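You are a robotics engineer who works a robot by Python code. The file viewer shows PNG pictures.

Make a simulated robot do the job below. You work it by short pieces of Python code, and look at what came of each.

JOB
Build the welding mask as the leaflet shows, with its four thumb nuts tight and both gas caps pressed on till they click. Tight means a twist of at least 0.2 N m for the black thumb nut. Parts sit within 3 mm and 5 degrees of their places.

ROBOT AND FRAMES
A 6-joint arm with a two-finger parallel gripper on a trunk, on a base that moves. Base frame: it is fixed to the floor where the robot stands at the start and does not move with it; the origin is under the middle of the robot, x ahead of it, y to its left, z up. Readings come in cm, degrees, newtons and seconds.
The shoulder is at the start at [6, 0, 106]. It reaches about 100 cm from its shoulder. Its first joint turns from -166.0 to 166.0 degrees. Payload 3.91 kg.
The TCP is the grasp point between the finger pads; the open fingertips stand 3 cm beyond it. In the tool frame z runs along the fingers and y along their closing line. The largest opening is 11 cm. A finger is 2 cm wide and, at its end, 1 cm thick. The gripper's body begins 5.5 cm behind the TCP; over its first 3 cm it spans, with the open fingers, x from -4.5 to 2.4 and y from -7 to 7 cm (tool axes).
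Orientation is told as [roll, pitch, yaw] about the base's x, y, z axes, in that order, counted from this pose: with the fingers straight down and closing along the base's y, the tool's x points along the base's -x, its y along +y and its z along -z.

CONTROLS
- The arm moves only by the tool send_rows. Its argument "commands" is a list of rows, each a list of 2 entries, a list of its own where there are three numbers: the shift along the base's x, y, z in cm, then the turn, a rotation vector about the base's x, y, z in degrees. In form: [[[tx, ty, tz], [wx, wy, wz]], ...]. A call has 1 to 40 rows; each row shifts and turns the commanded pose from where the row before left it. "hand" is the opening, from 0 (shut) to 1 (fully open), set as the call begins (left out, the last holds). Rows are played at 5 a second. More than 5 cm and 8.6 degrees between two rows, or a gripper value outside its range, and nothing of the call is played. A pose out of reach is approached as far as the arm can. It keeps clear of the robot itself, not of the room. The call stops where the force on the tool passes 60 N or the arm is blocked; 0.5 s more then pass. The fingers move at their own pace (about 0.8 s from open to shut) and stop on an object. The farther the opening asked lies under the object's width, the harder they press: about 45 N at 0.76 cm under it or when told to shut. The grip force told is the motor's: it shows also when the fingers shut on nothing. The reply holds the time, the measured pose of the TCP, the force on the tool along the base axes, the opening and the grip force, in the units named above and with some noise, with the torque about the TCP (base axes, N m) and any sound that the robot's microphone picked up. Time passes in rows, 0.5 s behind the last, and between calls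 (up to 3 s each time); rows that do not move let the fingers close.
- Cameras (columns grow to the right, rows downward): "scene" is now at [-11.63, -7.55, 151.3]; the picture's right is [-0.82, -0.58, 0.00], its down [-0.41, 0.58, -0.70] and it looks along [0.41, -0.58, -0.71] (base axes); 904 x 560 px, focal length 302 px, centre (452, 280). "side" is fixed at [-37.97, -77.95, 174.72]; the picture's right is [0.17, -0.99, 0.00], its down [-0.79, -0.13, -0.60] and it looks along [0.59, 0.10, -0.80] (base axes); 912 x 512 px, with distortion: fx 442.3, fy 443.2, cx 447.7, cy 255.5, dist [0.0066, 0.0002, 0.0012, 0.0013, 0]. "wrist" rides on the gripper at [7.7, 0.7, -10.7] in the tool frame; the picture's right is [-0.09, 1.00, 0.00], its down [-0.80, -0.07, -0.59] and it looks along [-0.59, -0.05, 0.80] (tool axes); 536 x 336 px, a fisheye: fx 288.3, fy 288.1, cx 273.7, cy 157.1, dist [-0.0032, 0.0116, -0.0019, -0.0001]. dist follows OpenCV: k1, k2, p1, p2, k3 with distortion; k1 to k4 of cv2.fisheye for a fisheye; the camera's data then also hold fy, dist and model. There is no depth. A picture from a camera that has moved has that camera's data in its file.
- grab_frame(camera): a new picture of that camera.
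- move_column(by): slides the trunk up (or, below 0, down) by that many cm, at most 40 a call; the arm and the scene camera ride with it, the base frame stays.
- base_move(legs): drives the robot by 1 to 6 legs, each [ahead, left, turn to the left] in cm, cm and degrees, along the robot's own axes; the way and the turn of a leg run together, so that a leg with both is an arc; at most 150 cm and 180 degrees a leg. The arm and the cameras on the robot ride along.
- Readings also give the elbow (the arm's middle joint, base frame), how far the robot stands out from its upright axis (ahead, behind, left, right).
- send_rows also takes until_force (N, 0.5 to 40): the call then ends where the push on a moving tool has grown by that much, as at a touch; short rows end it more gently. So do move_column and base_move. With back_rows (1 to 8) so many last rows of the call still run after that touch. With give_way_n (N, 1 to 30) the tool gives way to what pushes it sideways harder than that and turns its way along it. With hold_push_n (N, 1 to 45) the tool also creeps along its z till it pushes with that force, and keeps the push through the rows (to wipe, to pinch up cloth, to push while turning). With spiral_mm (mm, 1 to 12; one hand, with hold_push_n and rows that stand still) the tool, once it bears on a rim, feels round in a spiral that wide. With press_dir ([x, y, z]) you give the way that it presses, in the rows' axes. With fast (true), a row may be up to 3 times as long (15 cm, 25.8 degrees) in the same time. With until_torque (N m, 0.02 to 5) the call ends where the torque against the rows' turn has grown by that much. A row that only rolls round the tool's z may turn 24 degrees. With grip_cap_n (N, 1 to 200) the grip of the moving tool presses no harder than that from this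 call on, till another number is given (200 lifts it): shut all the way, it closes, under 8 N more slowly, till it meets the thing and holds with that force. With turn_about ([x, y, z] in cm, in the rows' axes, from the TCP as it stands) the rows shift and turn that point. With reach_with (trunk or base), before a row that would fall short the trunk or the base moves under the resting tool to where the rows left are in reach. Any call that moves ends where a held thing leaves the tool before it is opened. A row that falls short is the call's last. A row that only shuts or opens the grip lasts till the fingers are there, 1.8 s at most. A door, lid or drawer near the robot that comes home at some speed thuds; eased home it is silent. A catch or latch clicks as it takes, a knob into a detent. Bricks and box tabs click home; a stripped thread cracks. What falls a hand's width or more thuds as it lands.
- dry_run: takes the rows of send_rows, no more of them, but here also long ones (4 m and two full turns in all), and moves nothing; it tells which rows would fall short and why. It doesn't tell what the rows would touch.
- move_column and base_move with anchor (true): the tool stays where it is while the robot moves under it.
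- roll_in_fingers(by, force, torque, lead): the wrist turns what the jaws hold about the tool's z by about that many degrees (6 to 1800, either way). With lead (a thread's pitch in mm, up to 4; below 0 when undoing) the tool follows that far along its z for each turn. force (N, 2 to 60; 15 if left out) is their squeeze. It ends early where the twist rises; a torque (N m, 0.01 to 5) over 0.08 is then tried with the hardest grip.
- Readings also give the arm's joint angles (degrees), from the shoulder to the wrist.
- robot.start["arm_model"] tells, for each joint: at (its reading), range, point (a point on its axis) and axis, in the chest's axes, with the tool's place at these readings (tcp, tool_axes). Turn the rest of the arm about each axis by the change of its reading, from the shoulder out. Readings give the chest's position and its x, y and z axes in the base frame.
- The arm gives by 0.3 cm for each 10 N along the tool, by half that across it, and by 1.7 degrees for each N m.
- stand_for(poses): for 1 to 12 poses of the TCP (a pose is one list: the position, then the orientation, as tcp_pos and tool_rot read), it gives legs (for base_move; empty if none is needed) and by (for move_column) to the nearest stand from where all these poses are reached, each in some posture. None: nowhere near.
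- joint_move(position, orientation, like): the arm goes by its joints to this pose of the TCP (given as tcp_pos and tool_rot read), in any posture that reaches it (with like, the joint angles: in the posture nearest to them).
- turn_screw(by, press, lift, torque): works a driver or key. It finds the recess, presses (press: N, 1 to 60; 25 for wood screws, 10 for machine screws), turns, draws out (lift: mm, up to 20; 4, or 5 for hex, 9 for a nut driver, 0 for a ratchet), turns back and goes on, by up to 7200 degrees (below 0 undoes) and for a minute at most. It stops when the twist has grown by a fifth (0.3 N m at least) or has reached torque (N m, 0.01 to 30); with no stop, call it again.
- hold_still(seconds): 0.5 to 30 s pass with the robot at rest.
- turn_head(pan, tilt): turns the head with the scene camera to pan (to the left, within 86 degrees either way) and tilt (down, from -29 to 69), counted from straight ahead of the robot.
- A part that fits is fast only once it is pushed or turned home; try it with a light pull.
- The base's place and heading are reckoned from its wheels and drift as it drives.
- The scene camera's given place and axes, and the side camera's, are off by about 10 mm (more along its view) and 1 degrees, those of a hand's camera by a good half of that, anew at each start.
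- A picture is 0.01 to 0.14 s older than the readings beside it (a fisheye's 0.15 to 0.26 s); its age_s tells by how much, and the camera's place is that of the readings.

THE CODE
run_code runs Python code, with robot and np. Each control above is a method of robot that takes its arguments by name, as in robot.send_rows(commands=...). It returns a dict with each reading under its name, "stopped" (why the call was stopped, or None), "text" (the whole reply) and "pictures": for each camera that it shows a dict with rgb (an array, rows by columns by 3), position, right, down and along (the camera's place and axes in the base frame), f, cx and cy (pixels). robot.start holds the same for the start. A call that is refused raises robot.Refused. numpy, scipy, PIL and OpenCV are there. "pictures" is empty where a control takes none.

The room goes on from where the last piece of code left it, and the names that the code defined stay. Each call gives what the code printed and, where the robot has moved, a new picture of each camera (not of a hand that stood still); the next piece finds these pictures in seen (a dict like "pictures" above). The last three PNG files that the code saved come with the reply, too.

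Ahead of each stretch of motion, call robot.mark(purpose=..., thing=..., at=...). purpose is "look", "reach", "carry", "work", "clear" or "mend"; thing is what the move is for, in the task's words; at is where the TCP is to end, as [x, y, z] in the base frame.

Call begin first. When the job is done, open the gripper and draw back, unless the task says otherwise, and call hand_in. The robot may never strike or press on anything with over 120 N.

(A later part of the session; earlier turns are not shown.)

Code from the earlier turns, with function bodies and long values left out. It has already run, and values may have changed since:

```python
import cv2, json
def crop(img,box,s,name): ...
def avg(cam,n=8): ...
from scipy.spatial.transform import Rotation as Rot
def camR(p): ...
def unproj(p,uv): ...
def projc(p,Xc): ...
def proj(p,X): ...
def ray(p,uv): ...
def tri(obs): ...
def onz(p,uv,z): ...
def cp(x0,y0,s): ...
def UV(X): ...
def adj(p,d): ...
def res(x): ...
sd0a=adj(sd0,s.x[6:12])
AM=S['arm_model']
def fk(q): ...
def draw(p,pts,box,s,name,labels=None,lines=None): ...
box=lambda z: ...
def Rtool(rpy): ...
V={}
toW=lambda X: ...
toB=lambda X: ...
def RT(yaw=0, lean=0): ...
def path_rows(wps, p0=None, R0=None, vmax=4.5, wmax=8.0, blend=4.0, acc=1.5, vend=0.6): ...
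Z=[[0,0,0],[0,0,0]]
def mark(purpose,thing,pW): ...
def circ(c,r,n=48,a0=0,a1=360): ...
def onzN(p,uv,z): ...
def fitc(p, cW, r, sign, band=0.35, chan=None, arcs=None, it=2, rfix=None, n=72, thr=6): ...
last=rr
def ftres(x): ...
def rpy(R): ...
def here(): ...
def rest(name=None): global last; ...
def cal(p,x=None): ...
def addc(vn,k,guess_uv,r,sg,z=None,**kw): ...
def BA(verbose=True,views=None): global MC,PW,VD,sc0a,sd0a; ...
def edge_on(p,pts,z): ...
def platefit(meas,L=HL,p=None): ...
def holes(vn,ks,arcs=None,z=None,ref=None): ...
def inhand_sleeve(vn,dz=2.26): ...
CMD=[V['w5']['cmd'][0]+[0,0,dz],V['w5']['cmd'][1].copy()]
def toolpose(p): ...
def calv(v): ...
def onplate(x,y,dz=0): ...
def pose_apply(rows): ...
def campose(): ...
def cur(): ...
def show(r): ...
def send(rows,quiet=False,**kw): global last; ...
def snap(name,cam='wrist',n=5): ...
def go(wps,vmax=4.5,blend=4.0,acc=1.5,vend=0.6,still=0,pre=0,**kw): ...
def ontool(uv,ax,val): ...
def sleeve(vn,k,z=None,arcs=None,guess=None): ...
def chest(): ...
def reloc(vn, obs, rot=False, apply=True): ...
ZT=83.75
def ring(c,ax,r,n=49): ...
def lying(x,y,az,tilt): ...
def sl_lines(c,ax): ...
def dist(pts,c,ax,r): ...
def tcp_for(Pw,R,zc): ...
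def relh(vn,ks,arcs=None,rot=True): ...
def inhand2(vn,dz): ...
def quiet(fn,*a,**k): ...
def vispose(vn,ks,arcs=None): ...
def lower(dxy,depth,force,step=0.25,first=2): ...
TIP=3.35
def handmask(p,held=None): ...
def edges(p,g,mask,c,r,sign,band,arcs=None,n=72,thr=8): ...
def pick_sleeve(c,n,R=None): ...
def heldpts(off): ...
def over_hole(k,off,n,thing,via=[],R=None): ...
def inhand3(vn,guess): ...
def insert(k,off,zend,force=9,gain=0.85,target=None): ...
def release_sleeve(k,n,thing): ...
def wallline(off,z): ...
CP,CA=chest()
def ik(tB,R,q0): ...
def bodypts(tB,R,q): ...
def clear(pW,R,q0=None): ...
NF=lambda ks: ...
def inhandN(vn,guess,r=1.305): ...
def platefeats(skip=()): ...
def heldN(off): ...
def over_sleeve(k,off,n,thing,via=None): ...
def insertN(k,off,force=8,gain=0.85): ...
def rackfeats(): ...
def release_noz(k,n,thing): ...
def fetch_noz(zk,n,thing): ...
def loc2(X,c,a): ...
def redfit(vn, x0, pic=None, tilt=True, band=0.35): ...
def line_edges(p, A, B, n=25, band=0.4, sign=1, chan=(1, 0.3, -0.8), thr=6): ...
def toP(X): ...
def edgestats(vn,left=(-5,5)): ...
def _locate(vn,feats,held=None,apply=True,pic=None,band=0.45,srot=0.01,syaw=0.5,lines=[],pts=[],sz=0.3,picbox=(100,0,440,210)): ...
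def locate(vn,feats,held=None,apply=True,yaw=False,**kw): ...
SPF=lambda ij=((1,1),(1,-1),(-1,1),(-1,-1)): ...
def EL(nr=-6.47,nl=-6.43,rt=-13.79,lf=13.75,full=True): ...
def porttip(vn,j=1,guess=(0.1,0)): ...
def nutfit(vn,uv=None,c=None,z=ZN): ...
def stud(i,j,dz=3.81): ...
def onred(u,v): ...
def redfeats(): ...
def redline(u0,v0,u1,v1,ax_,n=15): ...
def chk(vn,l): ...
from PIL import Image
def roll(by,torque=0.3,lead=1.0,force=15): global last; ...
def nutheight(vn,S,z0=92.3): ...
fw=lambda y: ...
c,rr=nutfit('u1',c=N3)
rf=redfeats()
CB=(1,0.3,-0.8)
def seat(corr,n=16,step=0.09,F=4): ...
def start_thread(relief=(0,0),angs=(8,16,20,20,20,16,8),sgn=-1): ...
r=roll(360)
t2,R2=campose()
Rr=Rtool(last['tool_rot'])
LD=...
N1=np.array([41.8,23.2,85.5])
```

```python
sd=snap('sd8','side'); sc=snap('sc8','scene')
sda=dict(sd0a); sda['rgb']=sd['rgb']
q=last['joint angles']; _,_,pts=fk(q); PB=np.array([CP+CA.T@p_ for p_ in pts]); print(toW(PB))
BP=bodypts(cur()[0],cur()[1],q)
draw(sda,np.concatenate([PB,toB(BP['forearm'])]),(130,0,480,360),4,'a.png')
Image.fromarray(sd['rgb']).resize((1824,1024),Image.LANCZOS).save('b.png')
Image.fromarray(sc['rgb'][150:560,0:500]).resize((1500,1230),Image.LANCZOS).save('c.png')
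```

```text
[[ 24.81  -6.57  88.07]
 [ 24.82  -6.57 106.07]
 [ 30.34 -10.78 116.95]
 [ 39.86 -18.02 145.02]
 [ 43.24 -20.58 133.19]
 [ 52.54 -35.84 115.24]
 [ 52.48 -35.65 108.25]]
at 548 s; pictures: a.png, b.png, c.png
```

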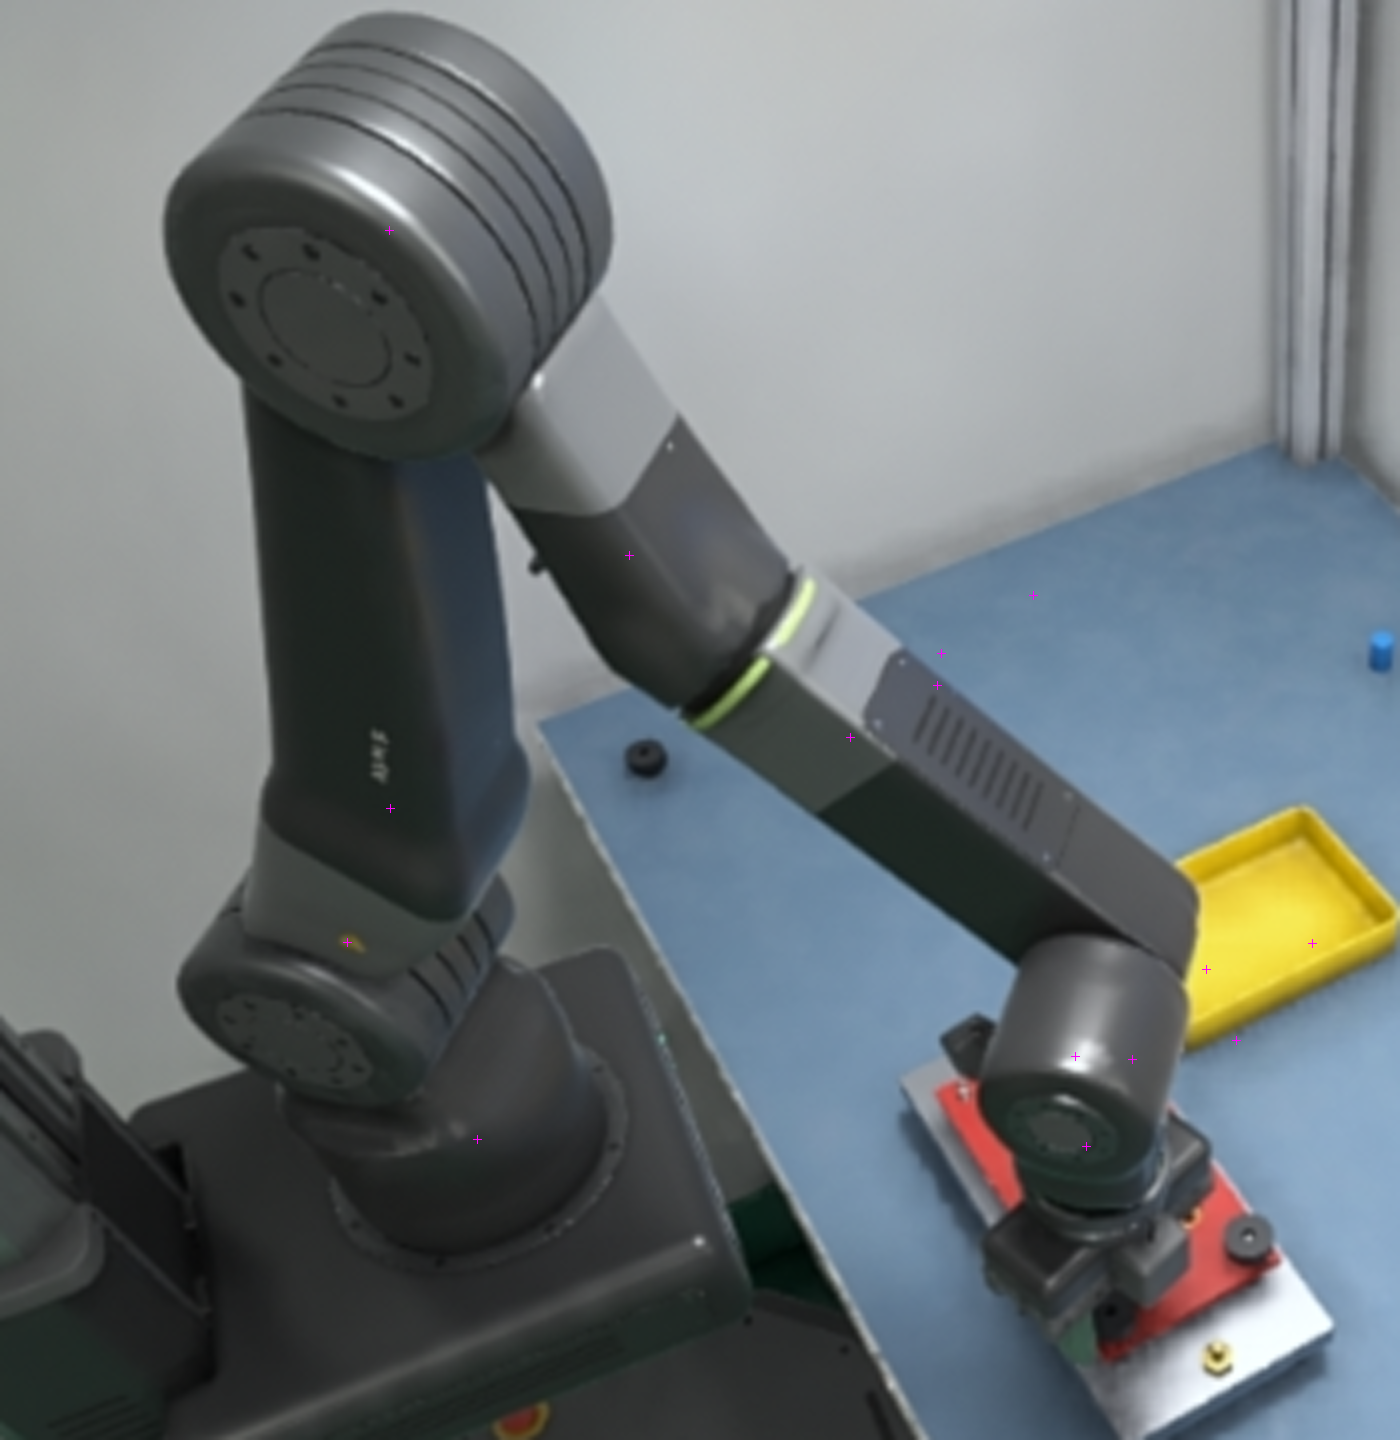

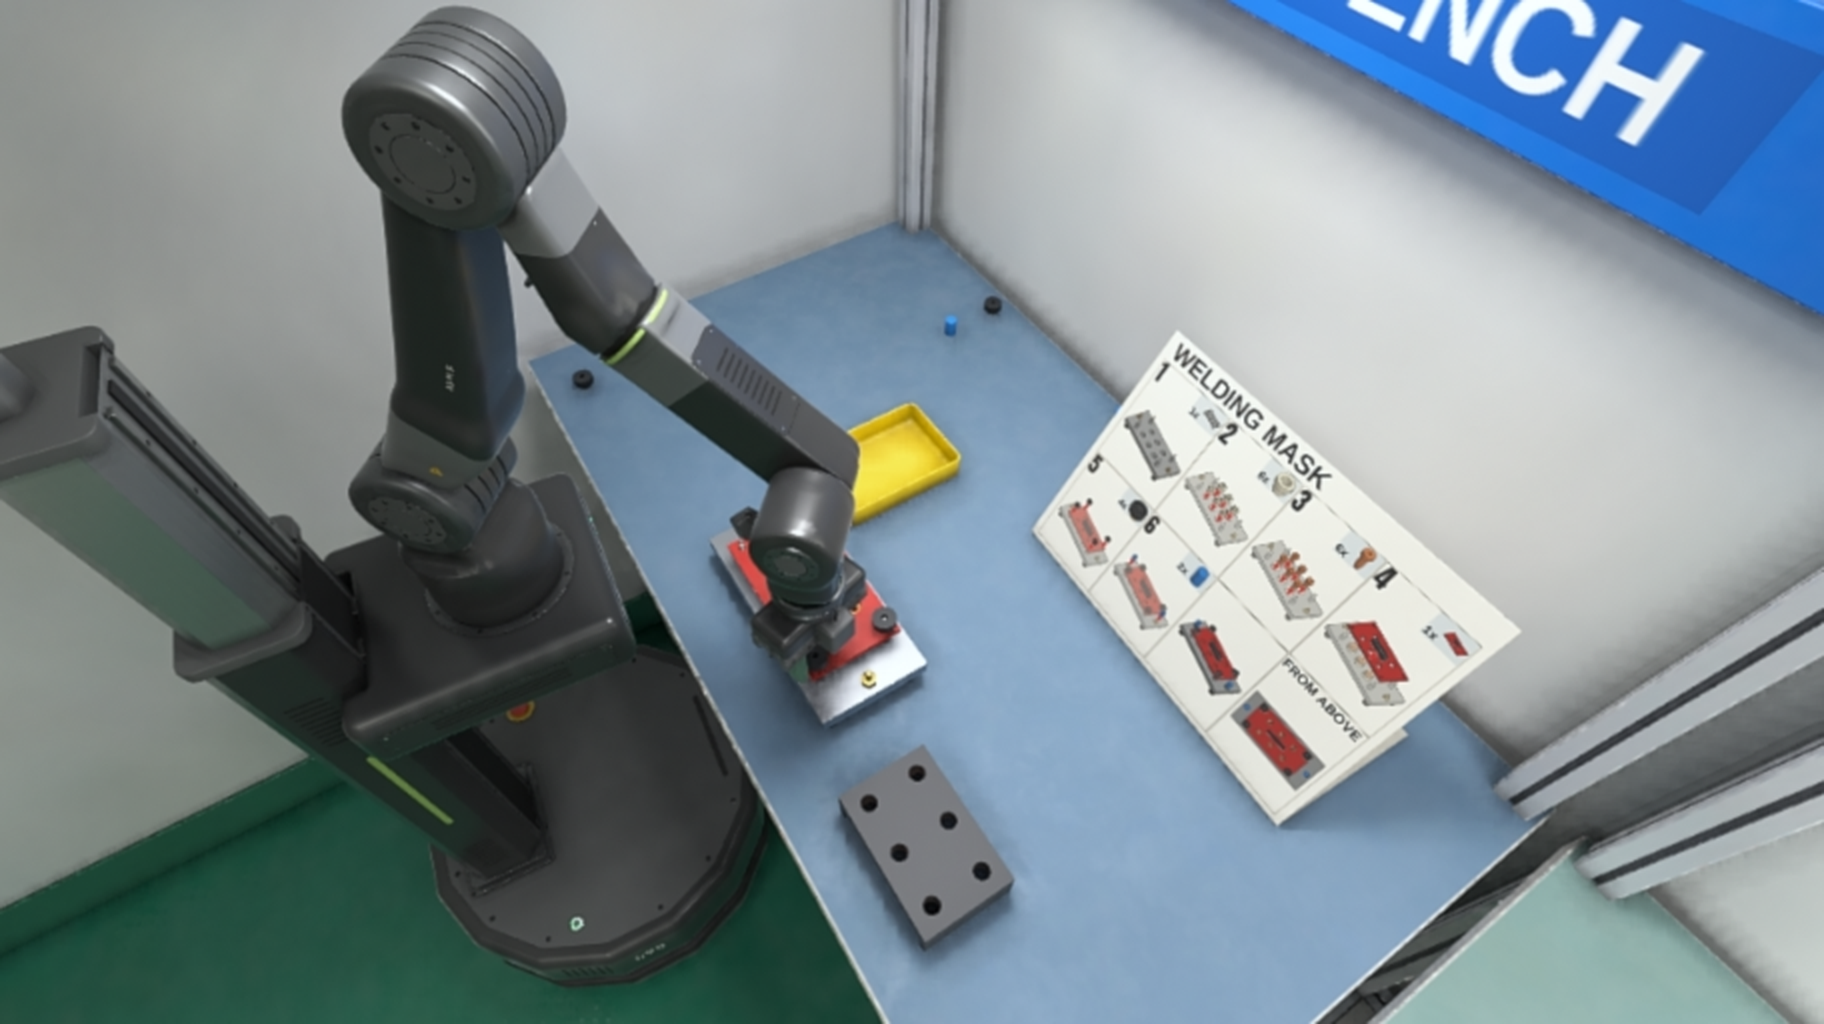

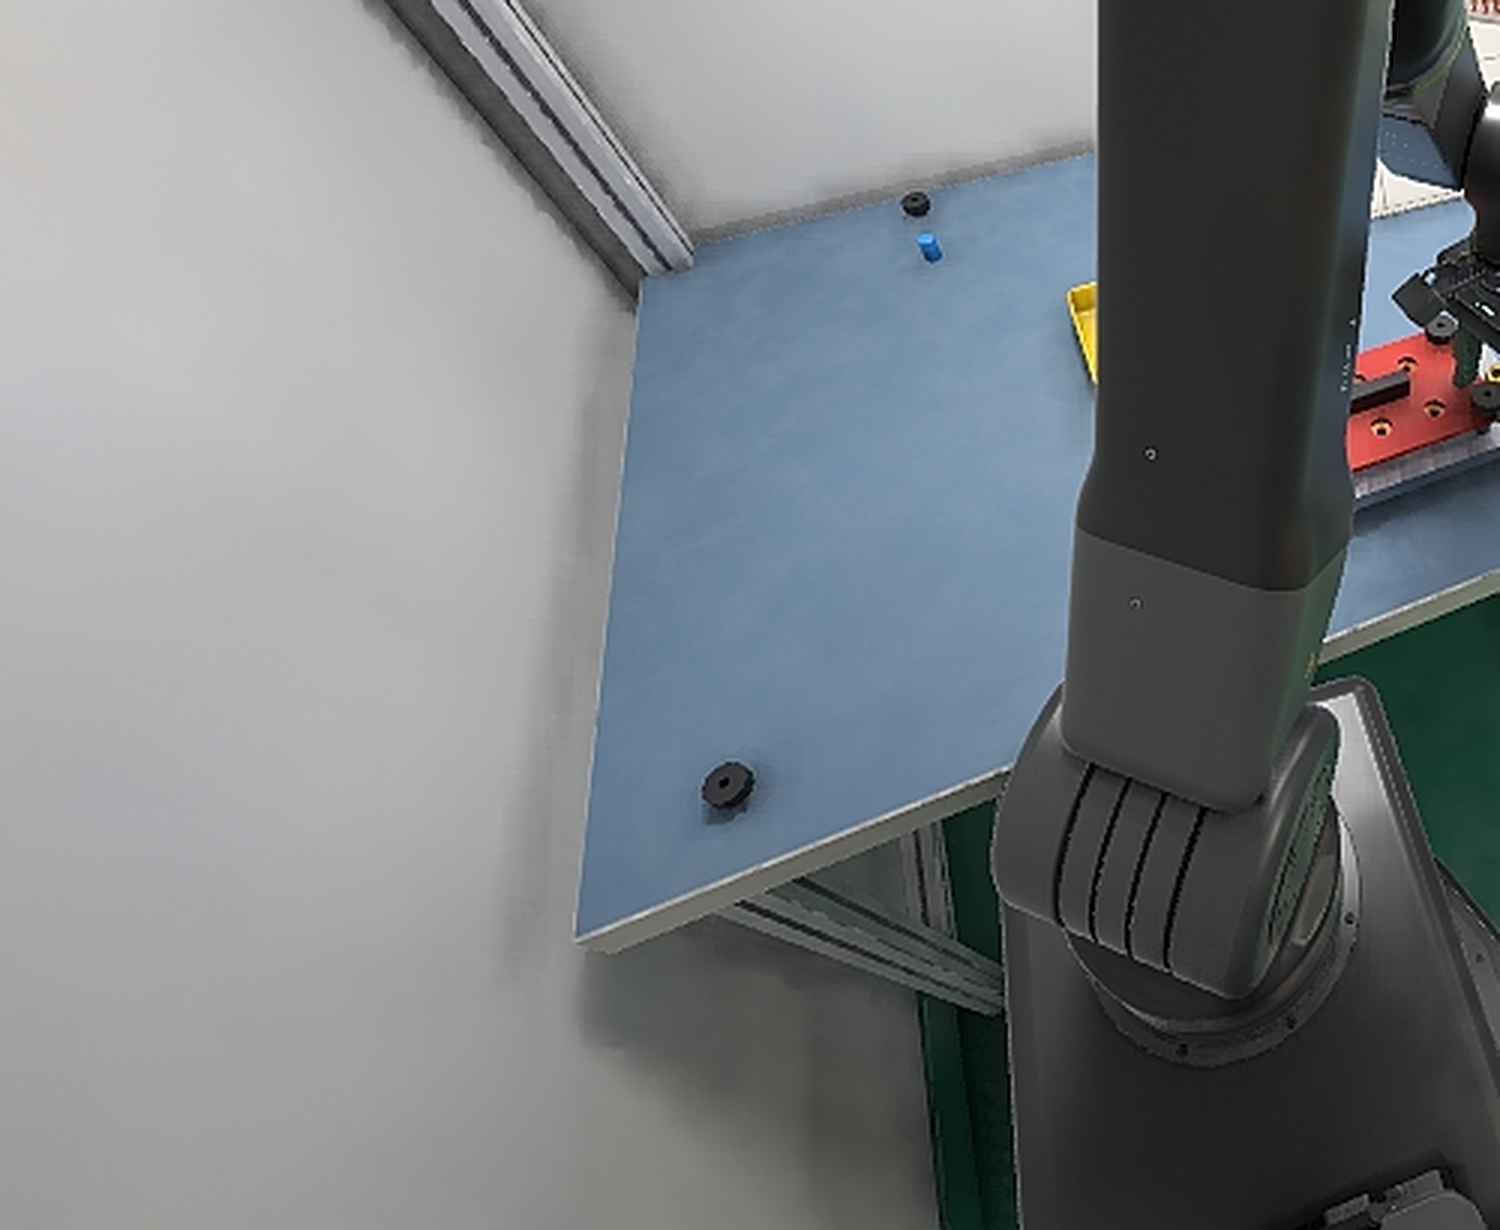

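```python
edgeL=lambda P:P[:,1]-(34.5+(P[:,0]-65.5)*0.094)
P=toW(onzN(sda,np.array([[0,470.],[85,431],[165,394]]),0)); print('side floor',P,edgeL(P))
P=toW(onzN(sc,np.array([[957/3,150+1030/3],[968/3,150+1150/3],[975/3,150+1225/3]]),0)); print('scene floor',P,edgeL(P))
P=toW(onzN(sc,np.array([[577/3,150+937/3],[610/3,150+590/3],[640/3,150+280/3]]),ZT)); print('scene bench edge',P,edgeL(P))
P=toW(onzN(sda,np.array([[265,180.5],[345,151],[449,111.5]]),ZT)); print('side bench edge',P,edgeL(P))
print('nut',toW(onz(sc,(725/3-0.3,150+782/3-0.3),85.5)),toW(onz(sda,(130+646/4-0.4,752/4-0.4),85.5)))
crop(sd['rgb'],(0,360,200,490),7,'a.png')
wp=PB[5]; el=PB[4]; R=cur()[1]
_,axs,_=fk(q)
fa=(wp-el)/np.linalg.norm(wp-el); j6=np.cross(fa,R[:,2]); j6/=np.linalg.norm(j6); n=np.cross(fa,j6); print(toW(fa),toW(j6),toW(n))
L=[[wp+j6*a+rr*(fa*np.cos(t)+n*np.sin(t)) for t in np.linspace(0,6.283,40)] for a,rr in ((-4.5,4.5),(4.5,4.5),(10,4))]
draw(sda,None,(340,170,460,320),8,'b.png',lines=L)
```

```text
side floor [[-87.45  25.97   0.  ]
 [-60.24  27.02   0.  ]
 [-31.83  28.27   0.  ]] [5.84 4.34 2.92]
scene floor [[39.23 38.49  0.  ]
 [25.78 37.82  0.  ]
 [18.23 37.44  0.  ]] [6.46 7.06 7.38]
scene bench edge [[ 35.87  34.74  83.75]
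 [ 62.45  37.14  83.75]
 [102.24  40.68  83.75]] [3.02 2.93 2.73]
side bench edge [[35.91 31.35 83.75]
 [61.04 33.22 83.75]
 [98.94 36.57 83.75]] [-0.37 -0.86 -1.08]
nut [42.39 25.88 85.5 ] [41.91 23.05 85.5 ]
[ 0.37 -0.6  -0.71] [0.86 0.51 0.01] [ 0.36 -0.61  0.71]
at 548 s; pictures: a.png, b.png
```

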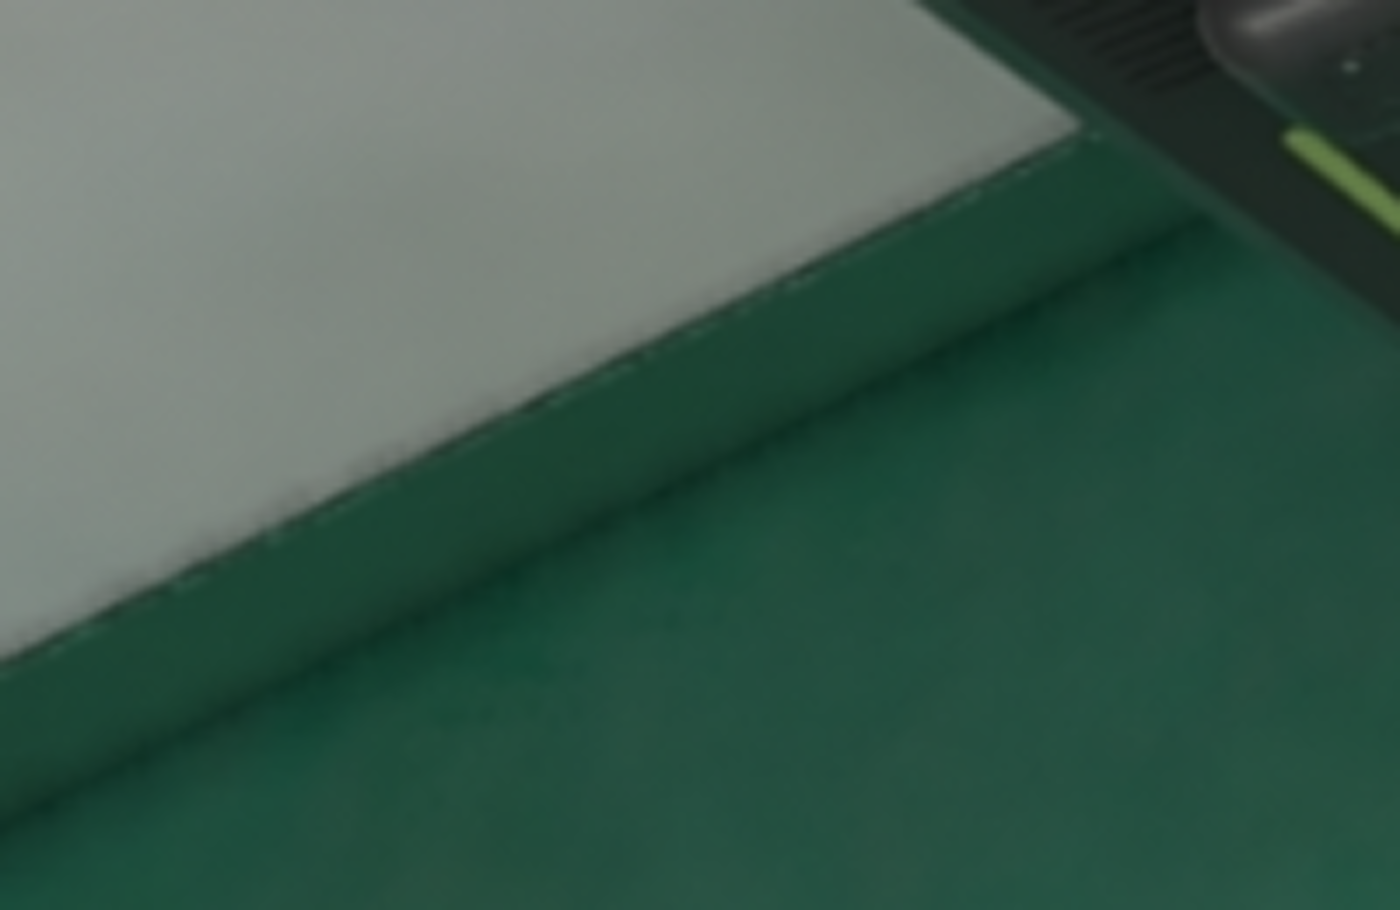

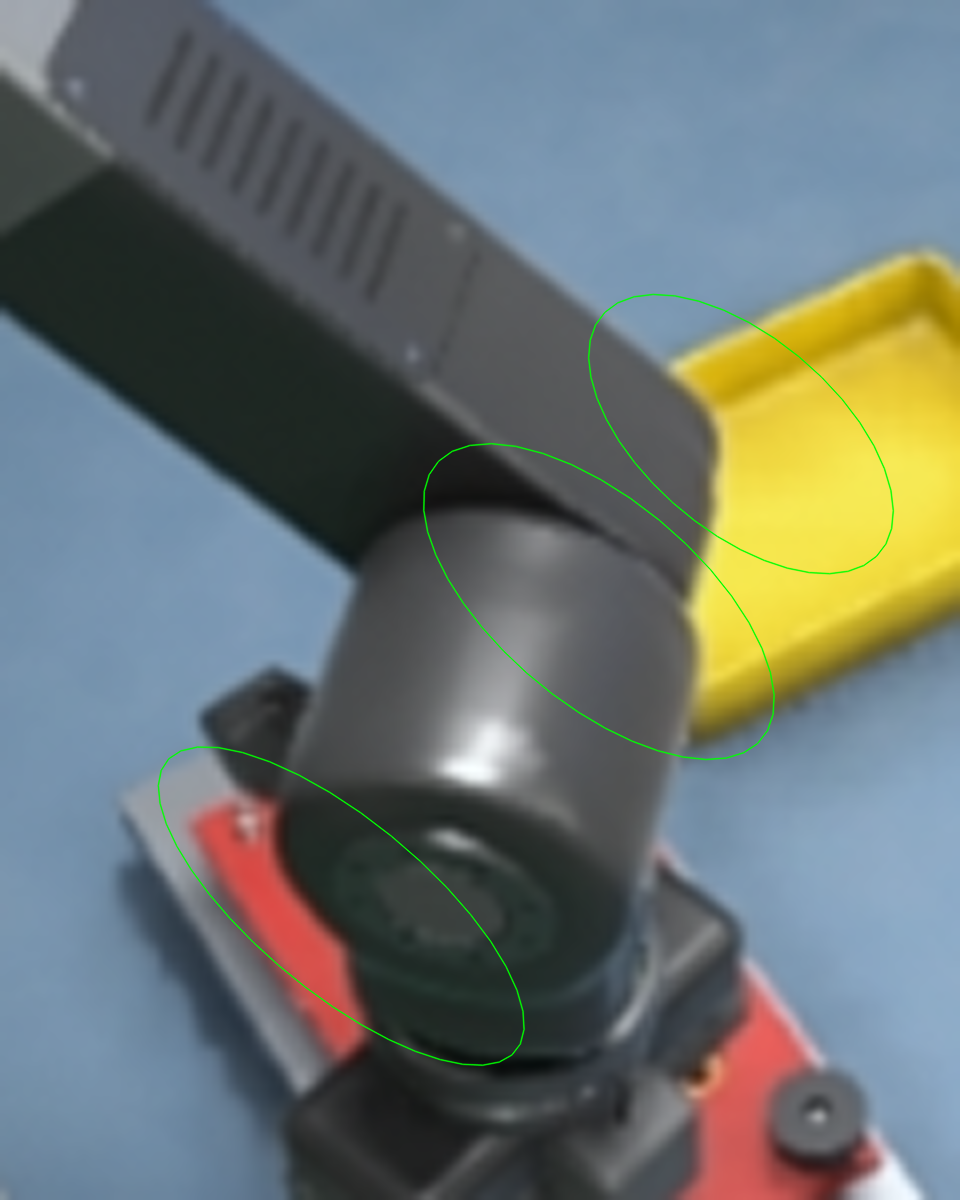

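```python
def fk2(q):
    T=np.eye(4); pts=[];axs=[]
    for i in range(7):
        ax=np.array(AM['axis'][i],float); p=np.array(AM['point'][i])
        pts.append(CP+CA.T@(T[:3,:3]@p+T[:3,3])); axs.append(CA.T@(T[:3,:3]@ax))
        if np.linalg.norm(ax)<0.5: continue
        R=Rot.from_rotvec(ax/np.linalg.norm(ax)*np.radians(q[i]-AM['at'][i])).as_matrix()
        M=np.eye(4);M[:3,:3]=R;M[:3,3]=p-R@p; T=T@M
    return np.array(pts),np.array(axs)
pts,axs=fk2(q); print(toW(axs))
def bodypts(tB,R,q):
    pts,axs=fk2(q); wp=pts[5]; fa=axs[4]*np.sign(axs[4]@(wp-pts[4])); j6=axs[5]*np.sign(axs[5]@(pts[4]-wp)); n=np.cross(fa,j6); P={}
    P['forearm']=[wp+j6*a+fa*b+n*c for a in (4.5,10.5) for b in (-22,3.5) for c in (-3.5,3.5)]
    P['wrist']=[wp+j6*a+4.3*(fa*np.cos(t)+n*np.sin(t)) for a in (-4.8,4.5) for t in np.arange(0,6.28,0.4)]
    e=axs[3]; u=np.cross(e,[0,0,1.]); u/=np.linalg.norm(u)
    P['elbow']=[pts[3]+e*a+7*(u*np.cos(t)+np.array([0,0,1.])*np.sin(t)) for a in (-5.5,5.5) for t in np.arange(0,6.28,0.4)]
    P['body']=[tB+R@[x,y,z] for x in (-2.7,2.7) for y in (-7.2,7.2) for z in (-5.2,-11)]+[tB+R@[-4.8,y,z] for y in (-2.5,2.5) for z in (-5.2,-11)]
    P['camera']=[tB+R@[x,y,z] for x in (6,10.5) for y in (-1.5,3) for z in (-9,-14)]
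    P['tips']=[tB+R@[x,y,TIP] for x in (-1.2,0.8) for y in (-3.3,3.3)]
    return {k:toW(np.array(v)) for k,v in P.items()}
BP=bodypts(cur()[0],cur()[1],q)
draw(sda,toB(np.concatenate([BP[k] for k in ('forearm','wrist','elbow')])),(130,0,480,360),4,'a.png')
for y in (20,40,60,90):
    print(y,clear(np.r_[N1[:2],87.5],RT(y))[:3])
```

```text
[[-0.    0.   -1.  ]
 [ 0.61  0.8   0.  ]
 [ 0.    0.    0.  ]
 [ 0.61  0.8   0.  ]
 [ 0.54 -0.41 -0.73]
 [ 0.62  0.79  0.02]
 [-0.01  0.03 -1.  ]]
20 (array([-71.81,  38.73,   0.  , 116.33,  -0.05,  24.95,  51.3 ]), np.float64(0.0), {'forearm': 0.5, 'wrist': 3.3, 'elbow': 7.5, 'body': 1.4, 'camera': 7.7, 'tips': 5.6})
40 (array([-71.81,  38.73,   0.  , 116.34,  -0.05,  24.95,  31.3 ]), np.float64(0.0), {'forearm': 0.5, 'wrist': 3.3, 'elbow': 7.5, 'body': 1.6, 'camera': 10.0, 'tips': 5.7})
60 (array([-71.81,  38.73,   0.  , 116.34,  -0.05,  24.94,  11.3 ]), np.float64(0.0), {'forearm': 0.5, 'wrist': 3.3, 'elbow': 7.5, 'body': 2.7, 'camera': 12.2, 'tips': 6.2})
90 (array([-71.81,  38.73,   0.  , 116.35,  -0.05,  24.94, -18.71]), np.float64(0.0), {'forearm': 0.5, 'wrist': 3.3, 'elbow': 7.5, 'body': 4.0, 'camera': 14.8, 'tips': 7.6})
at 548 s; pictures: a.png
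```

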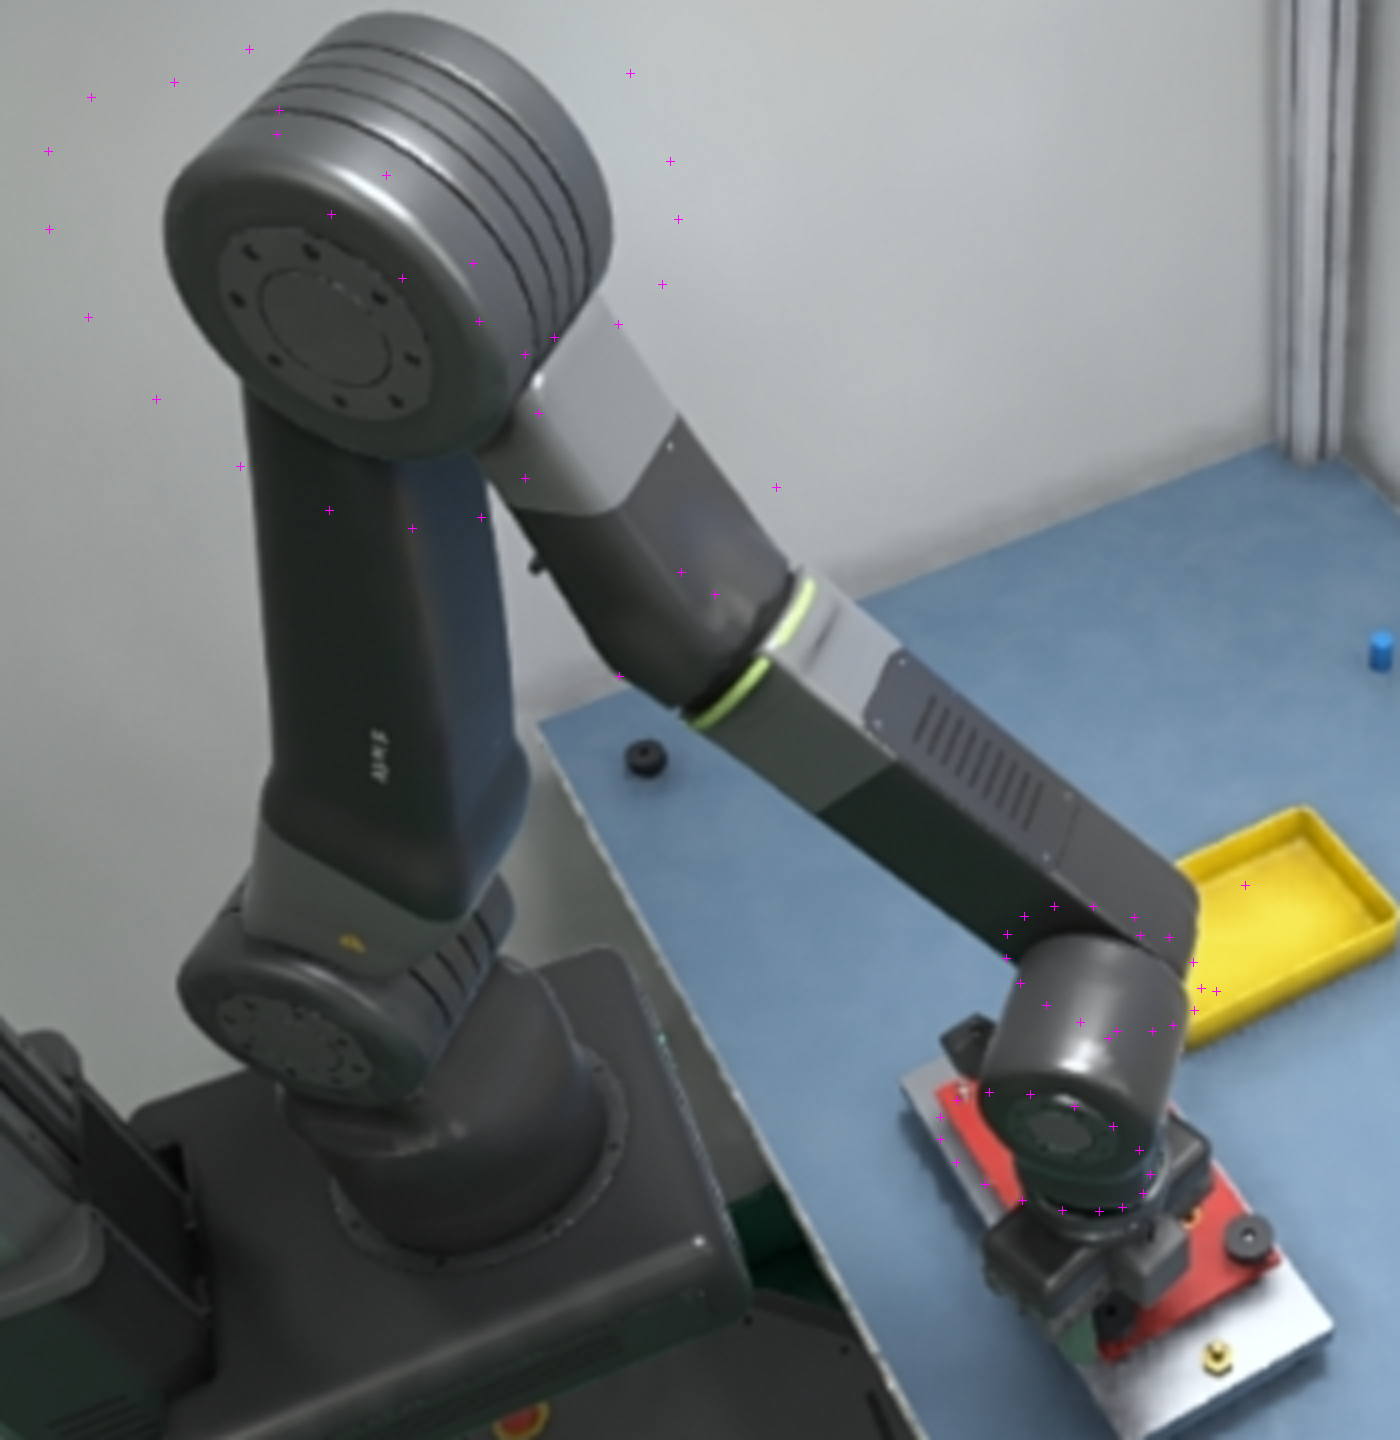

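```python
YN=40; N1=np.array([41.85,23.1,85.5])
p=here(); pre=np.r_[(N1-0.18*fw(YN))[:2],91.5]
wps=[(p+[0,0,4.0],RT(-66)),(np.array([58,-15,99.]),RT(-30)),(np.array([54,8,98.]),RT(10)),(np.r_[pre[:2]+[1.0,-1.2],95.0],RT(YN)),(pre,RT(YN))]
rows=path_rows(wps,*cur(),blend=8.0,vend=0.5)
print(len(rows)); print(np.round(toW(cur()[0]+np.cumsum([r[0] for r in rows],0)),1))
d=robot.dry_run(commands=rows); print(d['text'])
```

```text
18
[[ 52.5 -35.2  96. ]
 [ 52.8 -34.2  98.4]
 [ 54.  -29.9  98.7]
 [ 55.1 -25.6  98.8]
 [ 56.3 -21.3  98.9]
 [ 57.  -16.8  98.9]
 [ 57.2 -12.4  98.8]
 [ 56.8  -7.9  98.7]
 [ 56.   -3.5  98.5]
 [ 55.2   0.9  98.3]
 [ 54.    5.3  98. ]
 [ 52.2   9.3  97.5]
 [ 49.8  13.1  96.9]
 [ 47.   16.5  96.1]
 [ 44.2  19.9  95.4]
 [ 42.4  22.2  93.8]
 [ 41.8  22.8  92. ]
 [ 41.7  23.   91.5]]
every row is in reach
at 548 s; pictures: scene, wrist, side
```

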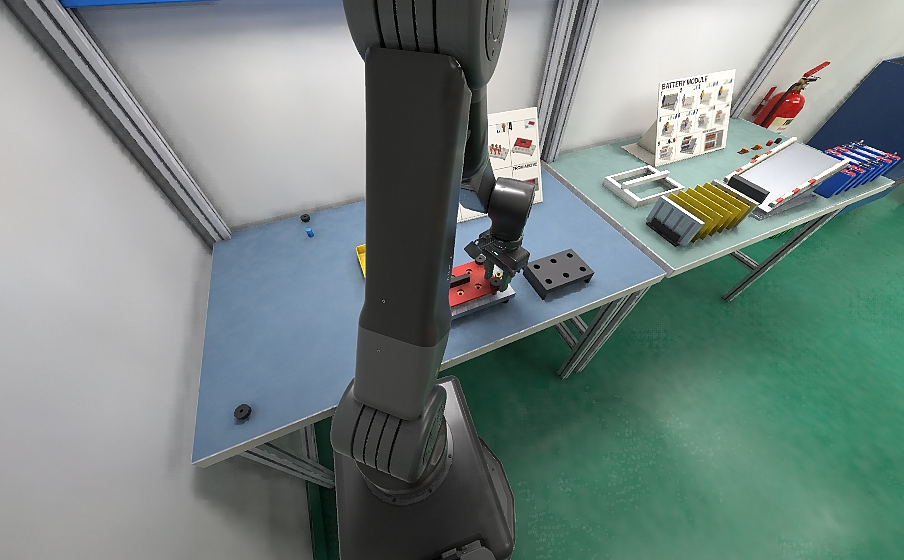

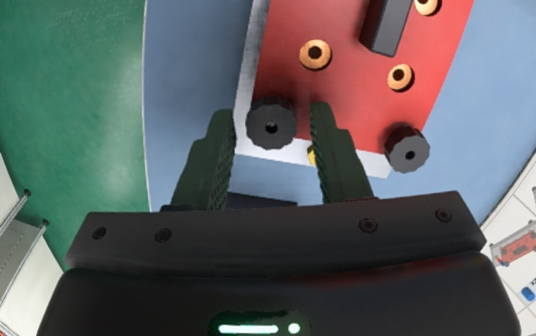

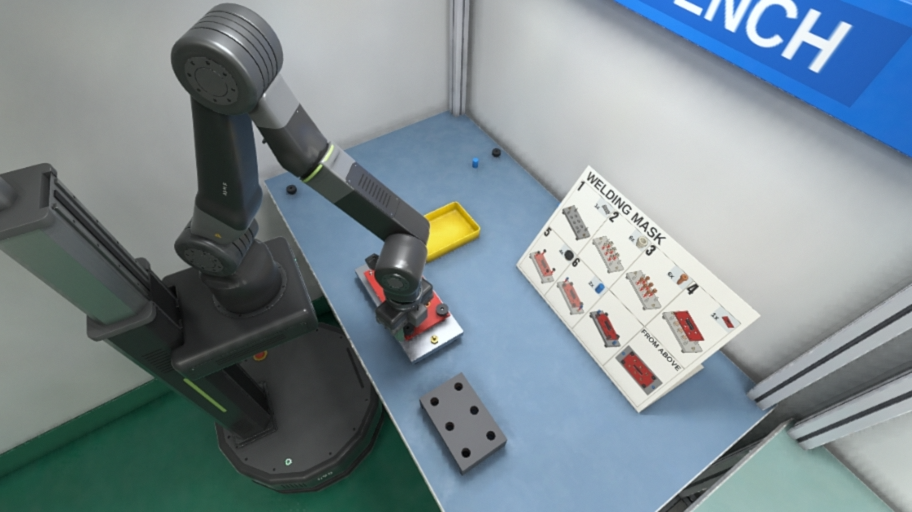

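```python
mark('reach','thumb nut 3',np.r_[pre[:2],87.5])
r=send(rows+[Z,Z])
rest('v1'); print(last['tool_rot'],rpy(campose()[1]))
c,rr=nutfit('v1',c=N1)
print('rel',c-here())
draw(cal(V['v1']),[toB(c)],(180,40,360,180),7,'a.png',lines=[toB(circ(c,1.35))])
```

```text
t 552.8 cmd [41.71 22.98 91.5 ] [ 0.  0. 40.] cam-cmd [-0.37 -0.13 -0.01] read-cmd [-0.37 -0.   -0.19] F [ 0.1 -0.2 -0.5] M [0.01 0.   0.  ] gap 3.98 grip 0.0 q [-72.1, 31.6, 0.0, 116.5, 0.3, 31.7, 31.3] trunk 6.5 ['mean force: [-0.22, -0.06, -0.01]']
[0.2, -0.2, -13.6] [ 0.23 -0.04 40.08]
Traceback (most recent call last):
  File "code108", line 4, in <module>
    c,rr=nutfit('v1',c=N1)
         ~~~~~~^^^^^^^^^^^
  File "code76", line 6, in nutfit
    g=fitc(p,f['c'],1.2,-1,band=0.3,arcs=[(y-75,y+75)],n=144,thr=6)
             ~^^^^^
TypeError: 'NoneType' object is not subscriptable
at 553 s; pictures: scene, wrist, side
```

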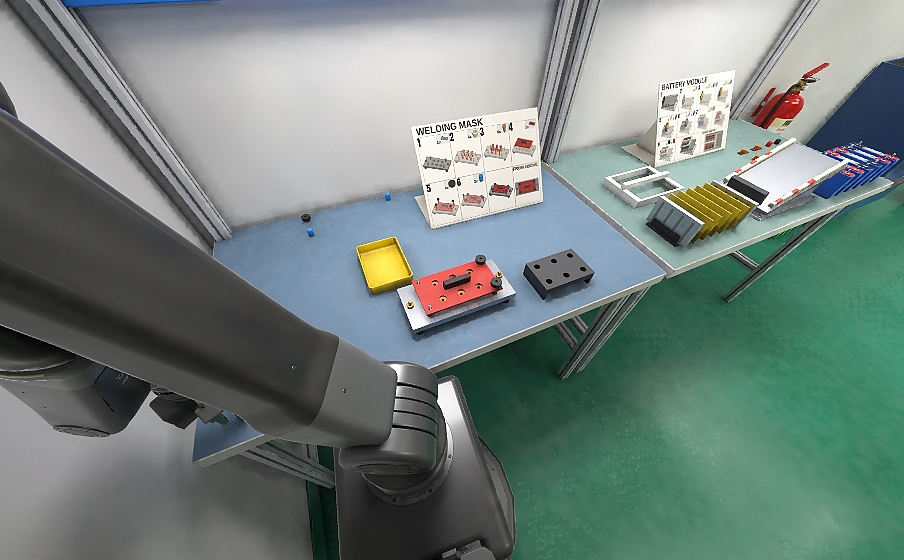

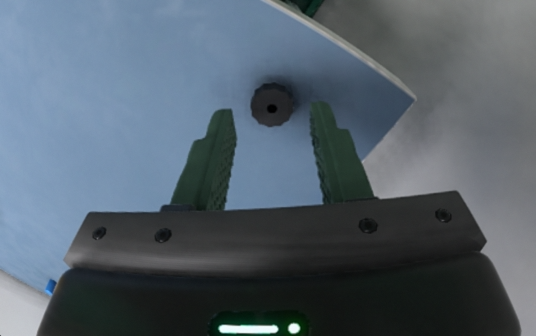

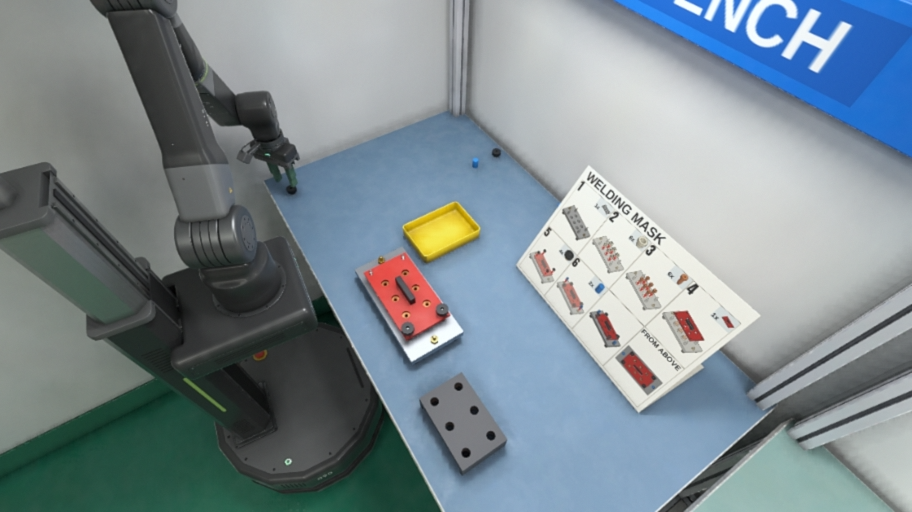

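```python
snap('sc9','scene'); snap('sd9','side')
c,rr=nutfit('v1',uv=(272,108))
print('rel',c-here())
draw(cal(V['v1']),[toB(c)],(180,40,360,180),7,'a.png',lines=[toB(circ(c,1.35))])
```

```text
nut [42.38 23.41 85.5 ] hole r 0.313 rms 0.004 n 72 rim 1.329 (1.29..1.38)
rel [ 0.67  0.43 -6.  ]
at 553 s; pictures: a.png
```

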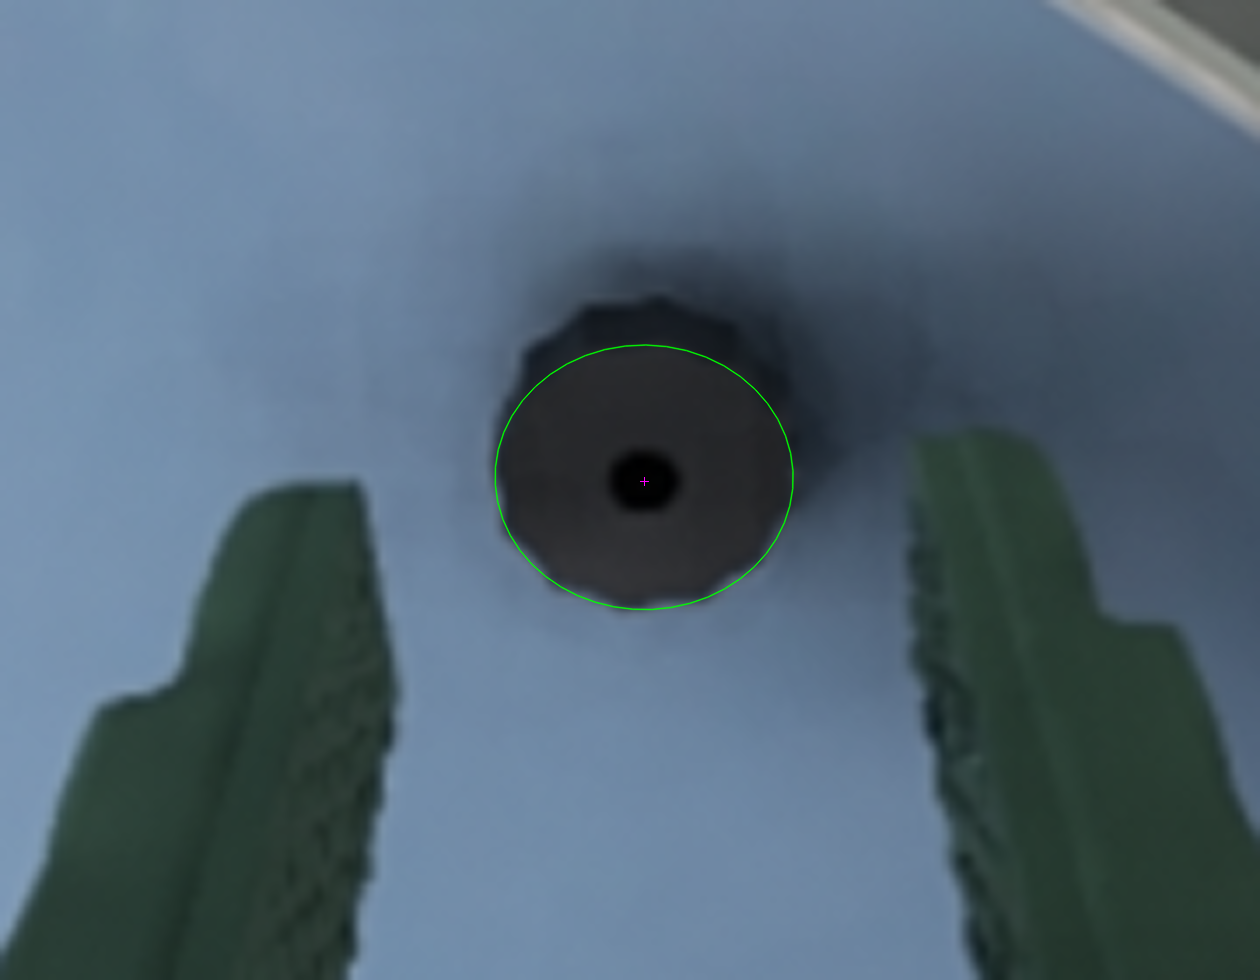

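```python
g=np.r_[(c-0.18*fw(YN))[:2],87.52]
mark('reach','thumb nut 3',g)
go([(g+[0,0,2.2],None),(g,None)],vmax=1.5,acc=0.8,vend=0.4,still=1,blend=0.8)
r=send([Z]*2,hand=0,grip_cap_n=25)
rest('v2'); show(last)
c2,rr=nutfit('v2',uv=(272,134))
print('rel',c2-here())
draw(cal(V['v2']),[toB(c2)],(180,60,360,180),7,'a.png',lines=[toB(circ(c2,1.35))])
```

```text
t 554.5 cmd [42.24 23.3  87.52] [ 0.  0. 40.] cam-cmd [-0.28  0.06  0.06] read-cmd [-0.21 -0.06  0.06] F [-1.14 -0.03  0.1 ] M [ 0.01 -0.04  0.02] gap 3.98 grip 0.0 q [-71.2, 38.3, 0.0, 116.3, 0.3, 25.1, 30.2] trunk 6.5 []
t 556.1 cmd [42.24 23.3  87.52] [ 0.  0. 40.] cam-cmd [-0.15  0.02  0.33] read-cmd [-0.22 -0.05  0.1 ] F [-0.82  0.23  0.  ] M [-0.    0.03  0.01] gap 2.5 grip 21.7 q [-71.3, 38.3, 0.0, 116.2, 0.2, 25.5, 30.5] trunk 6.5 ['mean force: [-0.21, 0.04, 0.12]']
t 556.6 cmd [42.24 23.3  87.52] [ 0.  0. 40.] cam-cmd [-0.15  0.03  0.33] read-cmd [-0.22 -0.04  0.1 ] F [ 0.06 -0.42  0.  ] M [ 0.03  0.02 -0.03] gap 2.5 grip 21.6 q [-71.3, 38.3, 0.0, 116.2, 0.2, 25.5, 30.5] trunk 6.5 ['mean force: [-0.2, -0.16, -0.12]']
  nut [42.27 23.3  85.5 ] hole r 0.321 rms 0.004 n 72 rim 1.336 (1.29..1.42)
rel [ 0.02  0.   -2.02]
at 557 s; pictures: scene, wrist, side, a.png
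```

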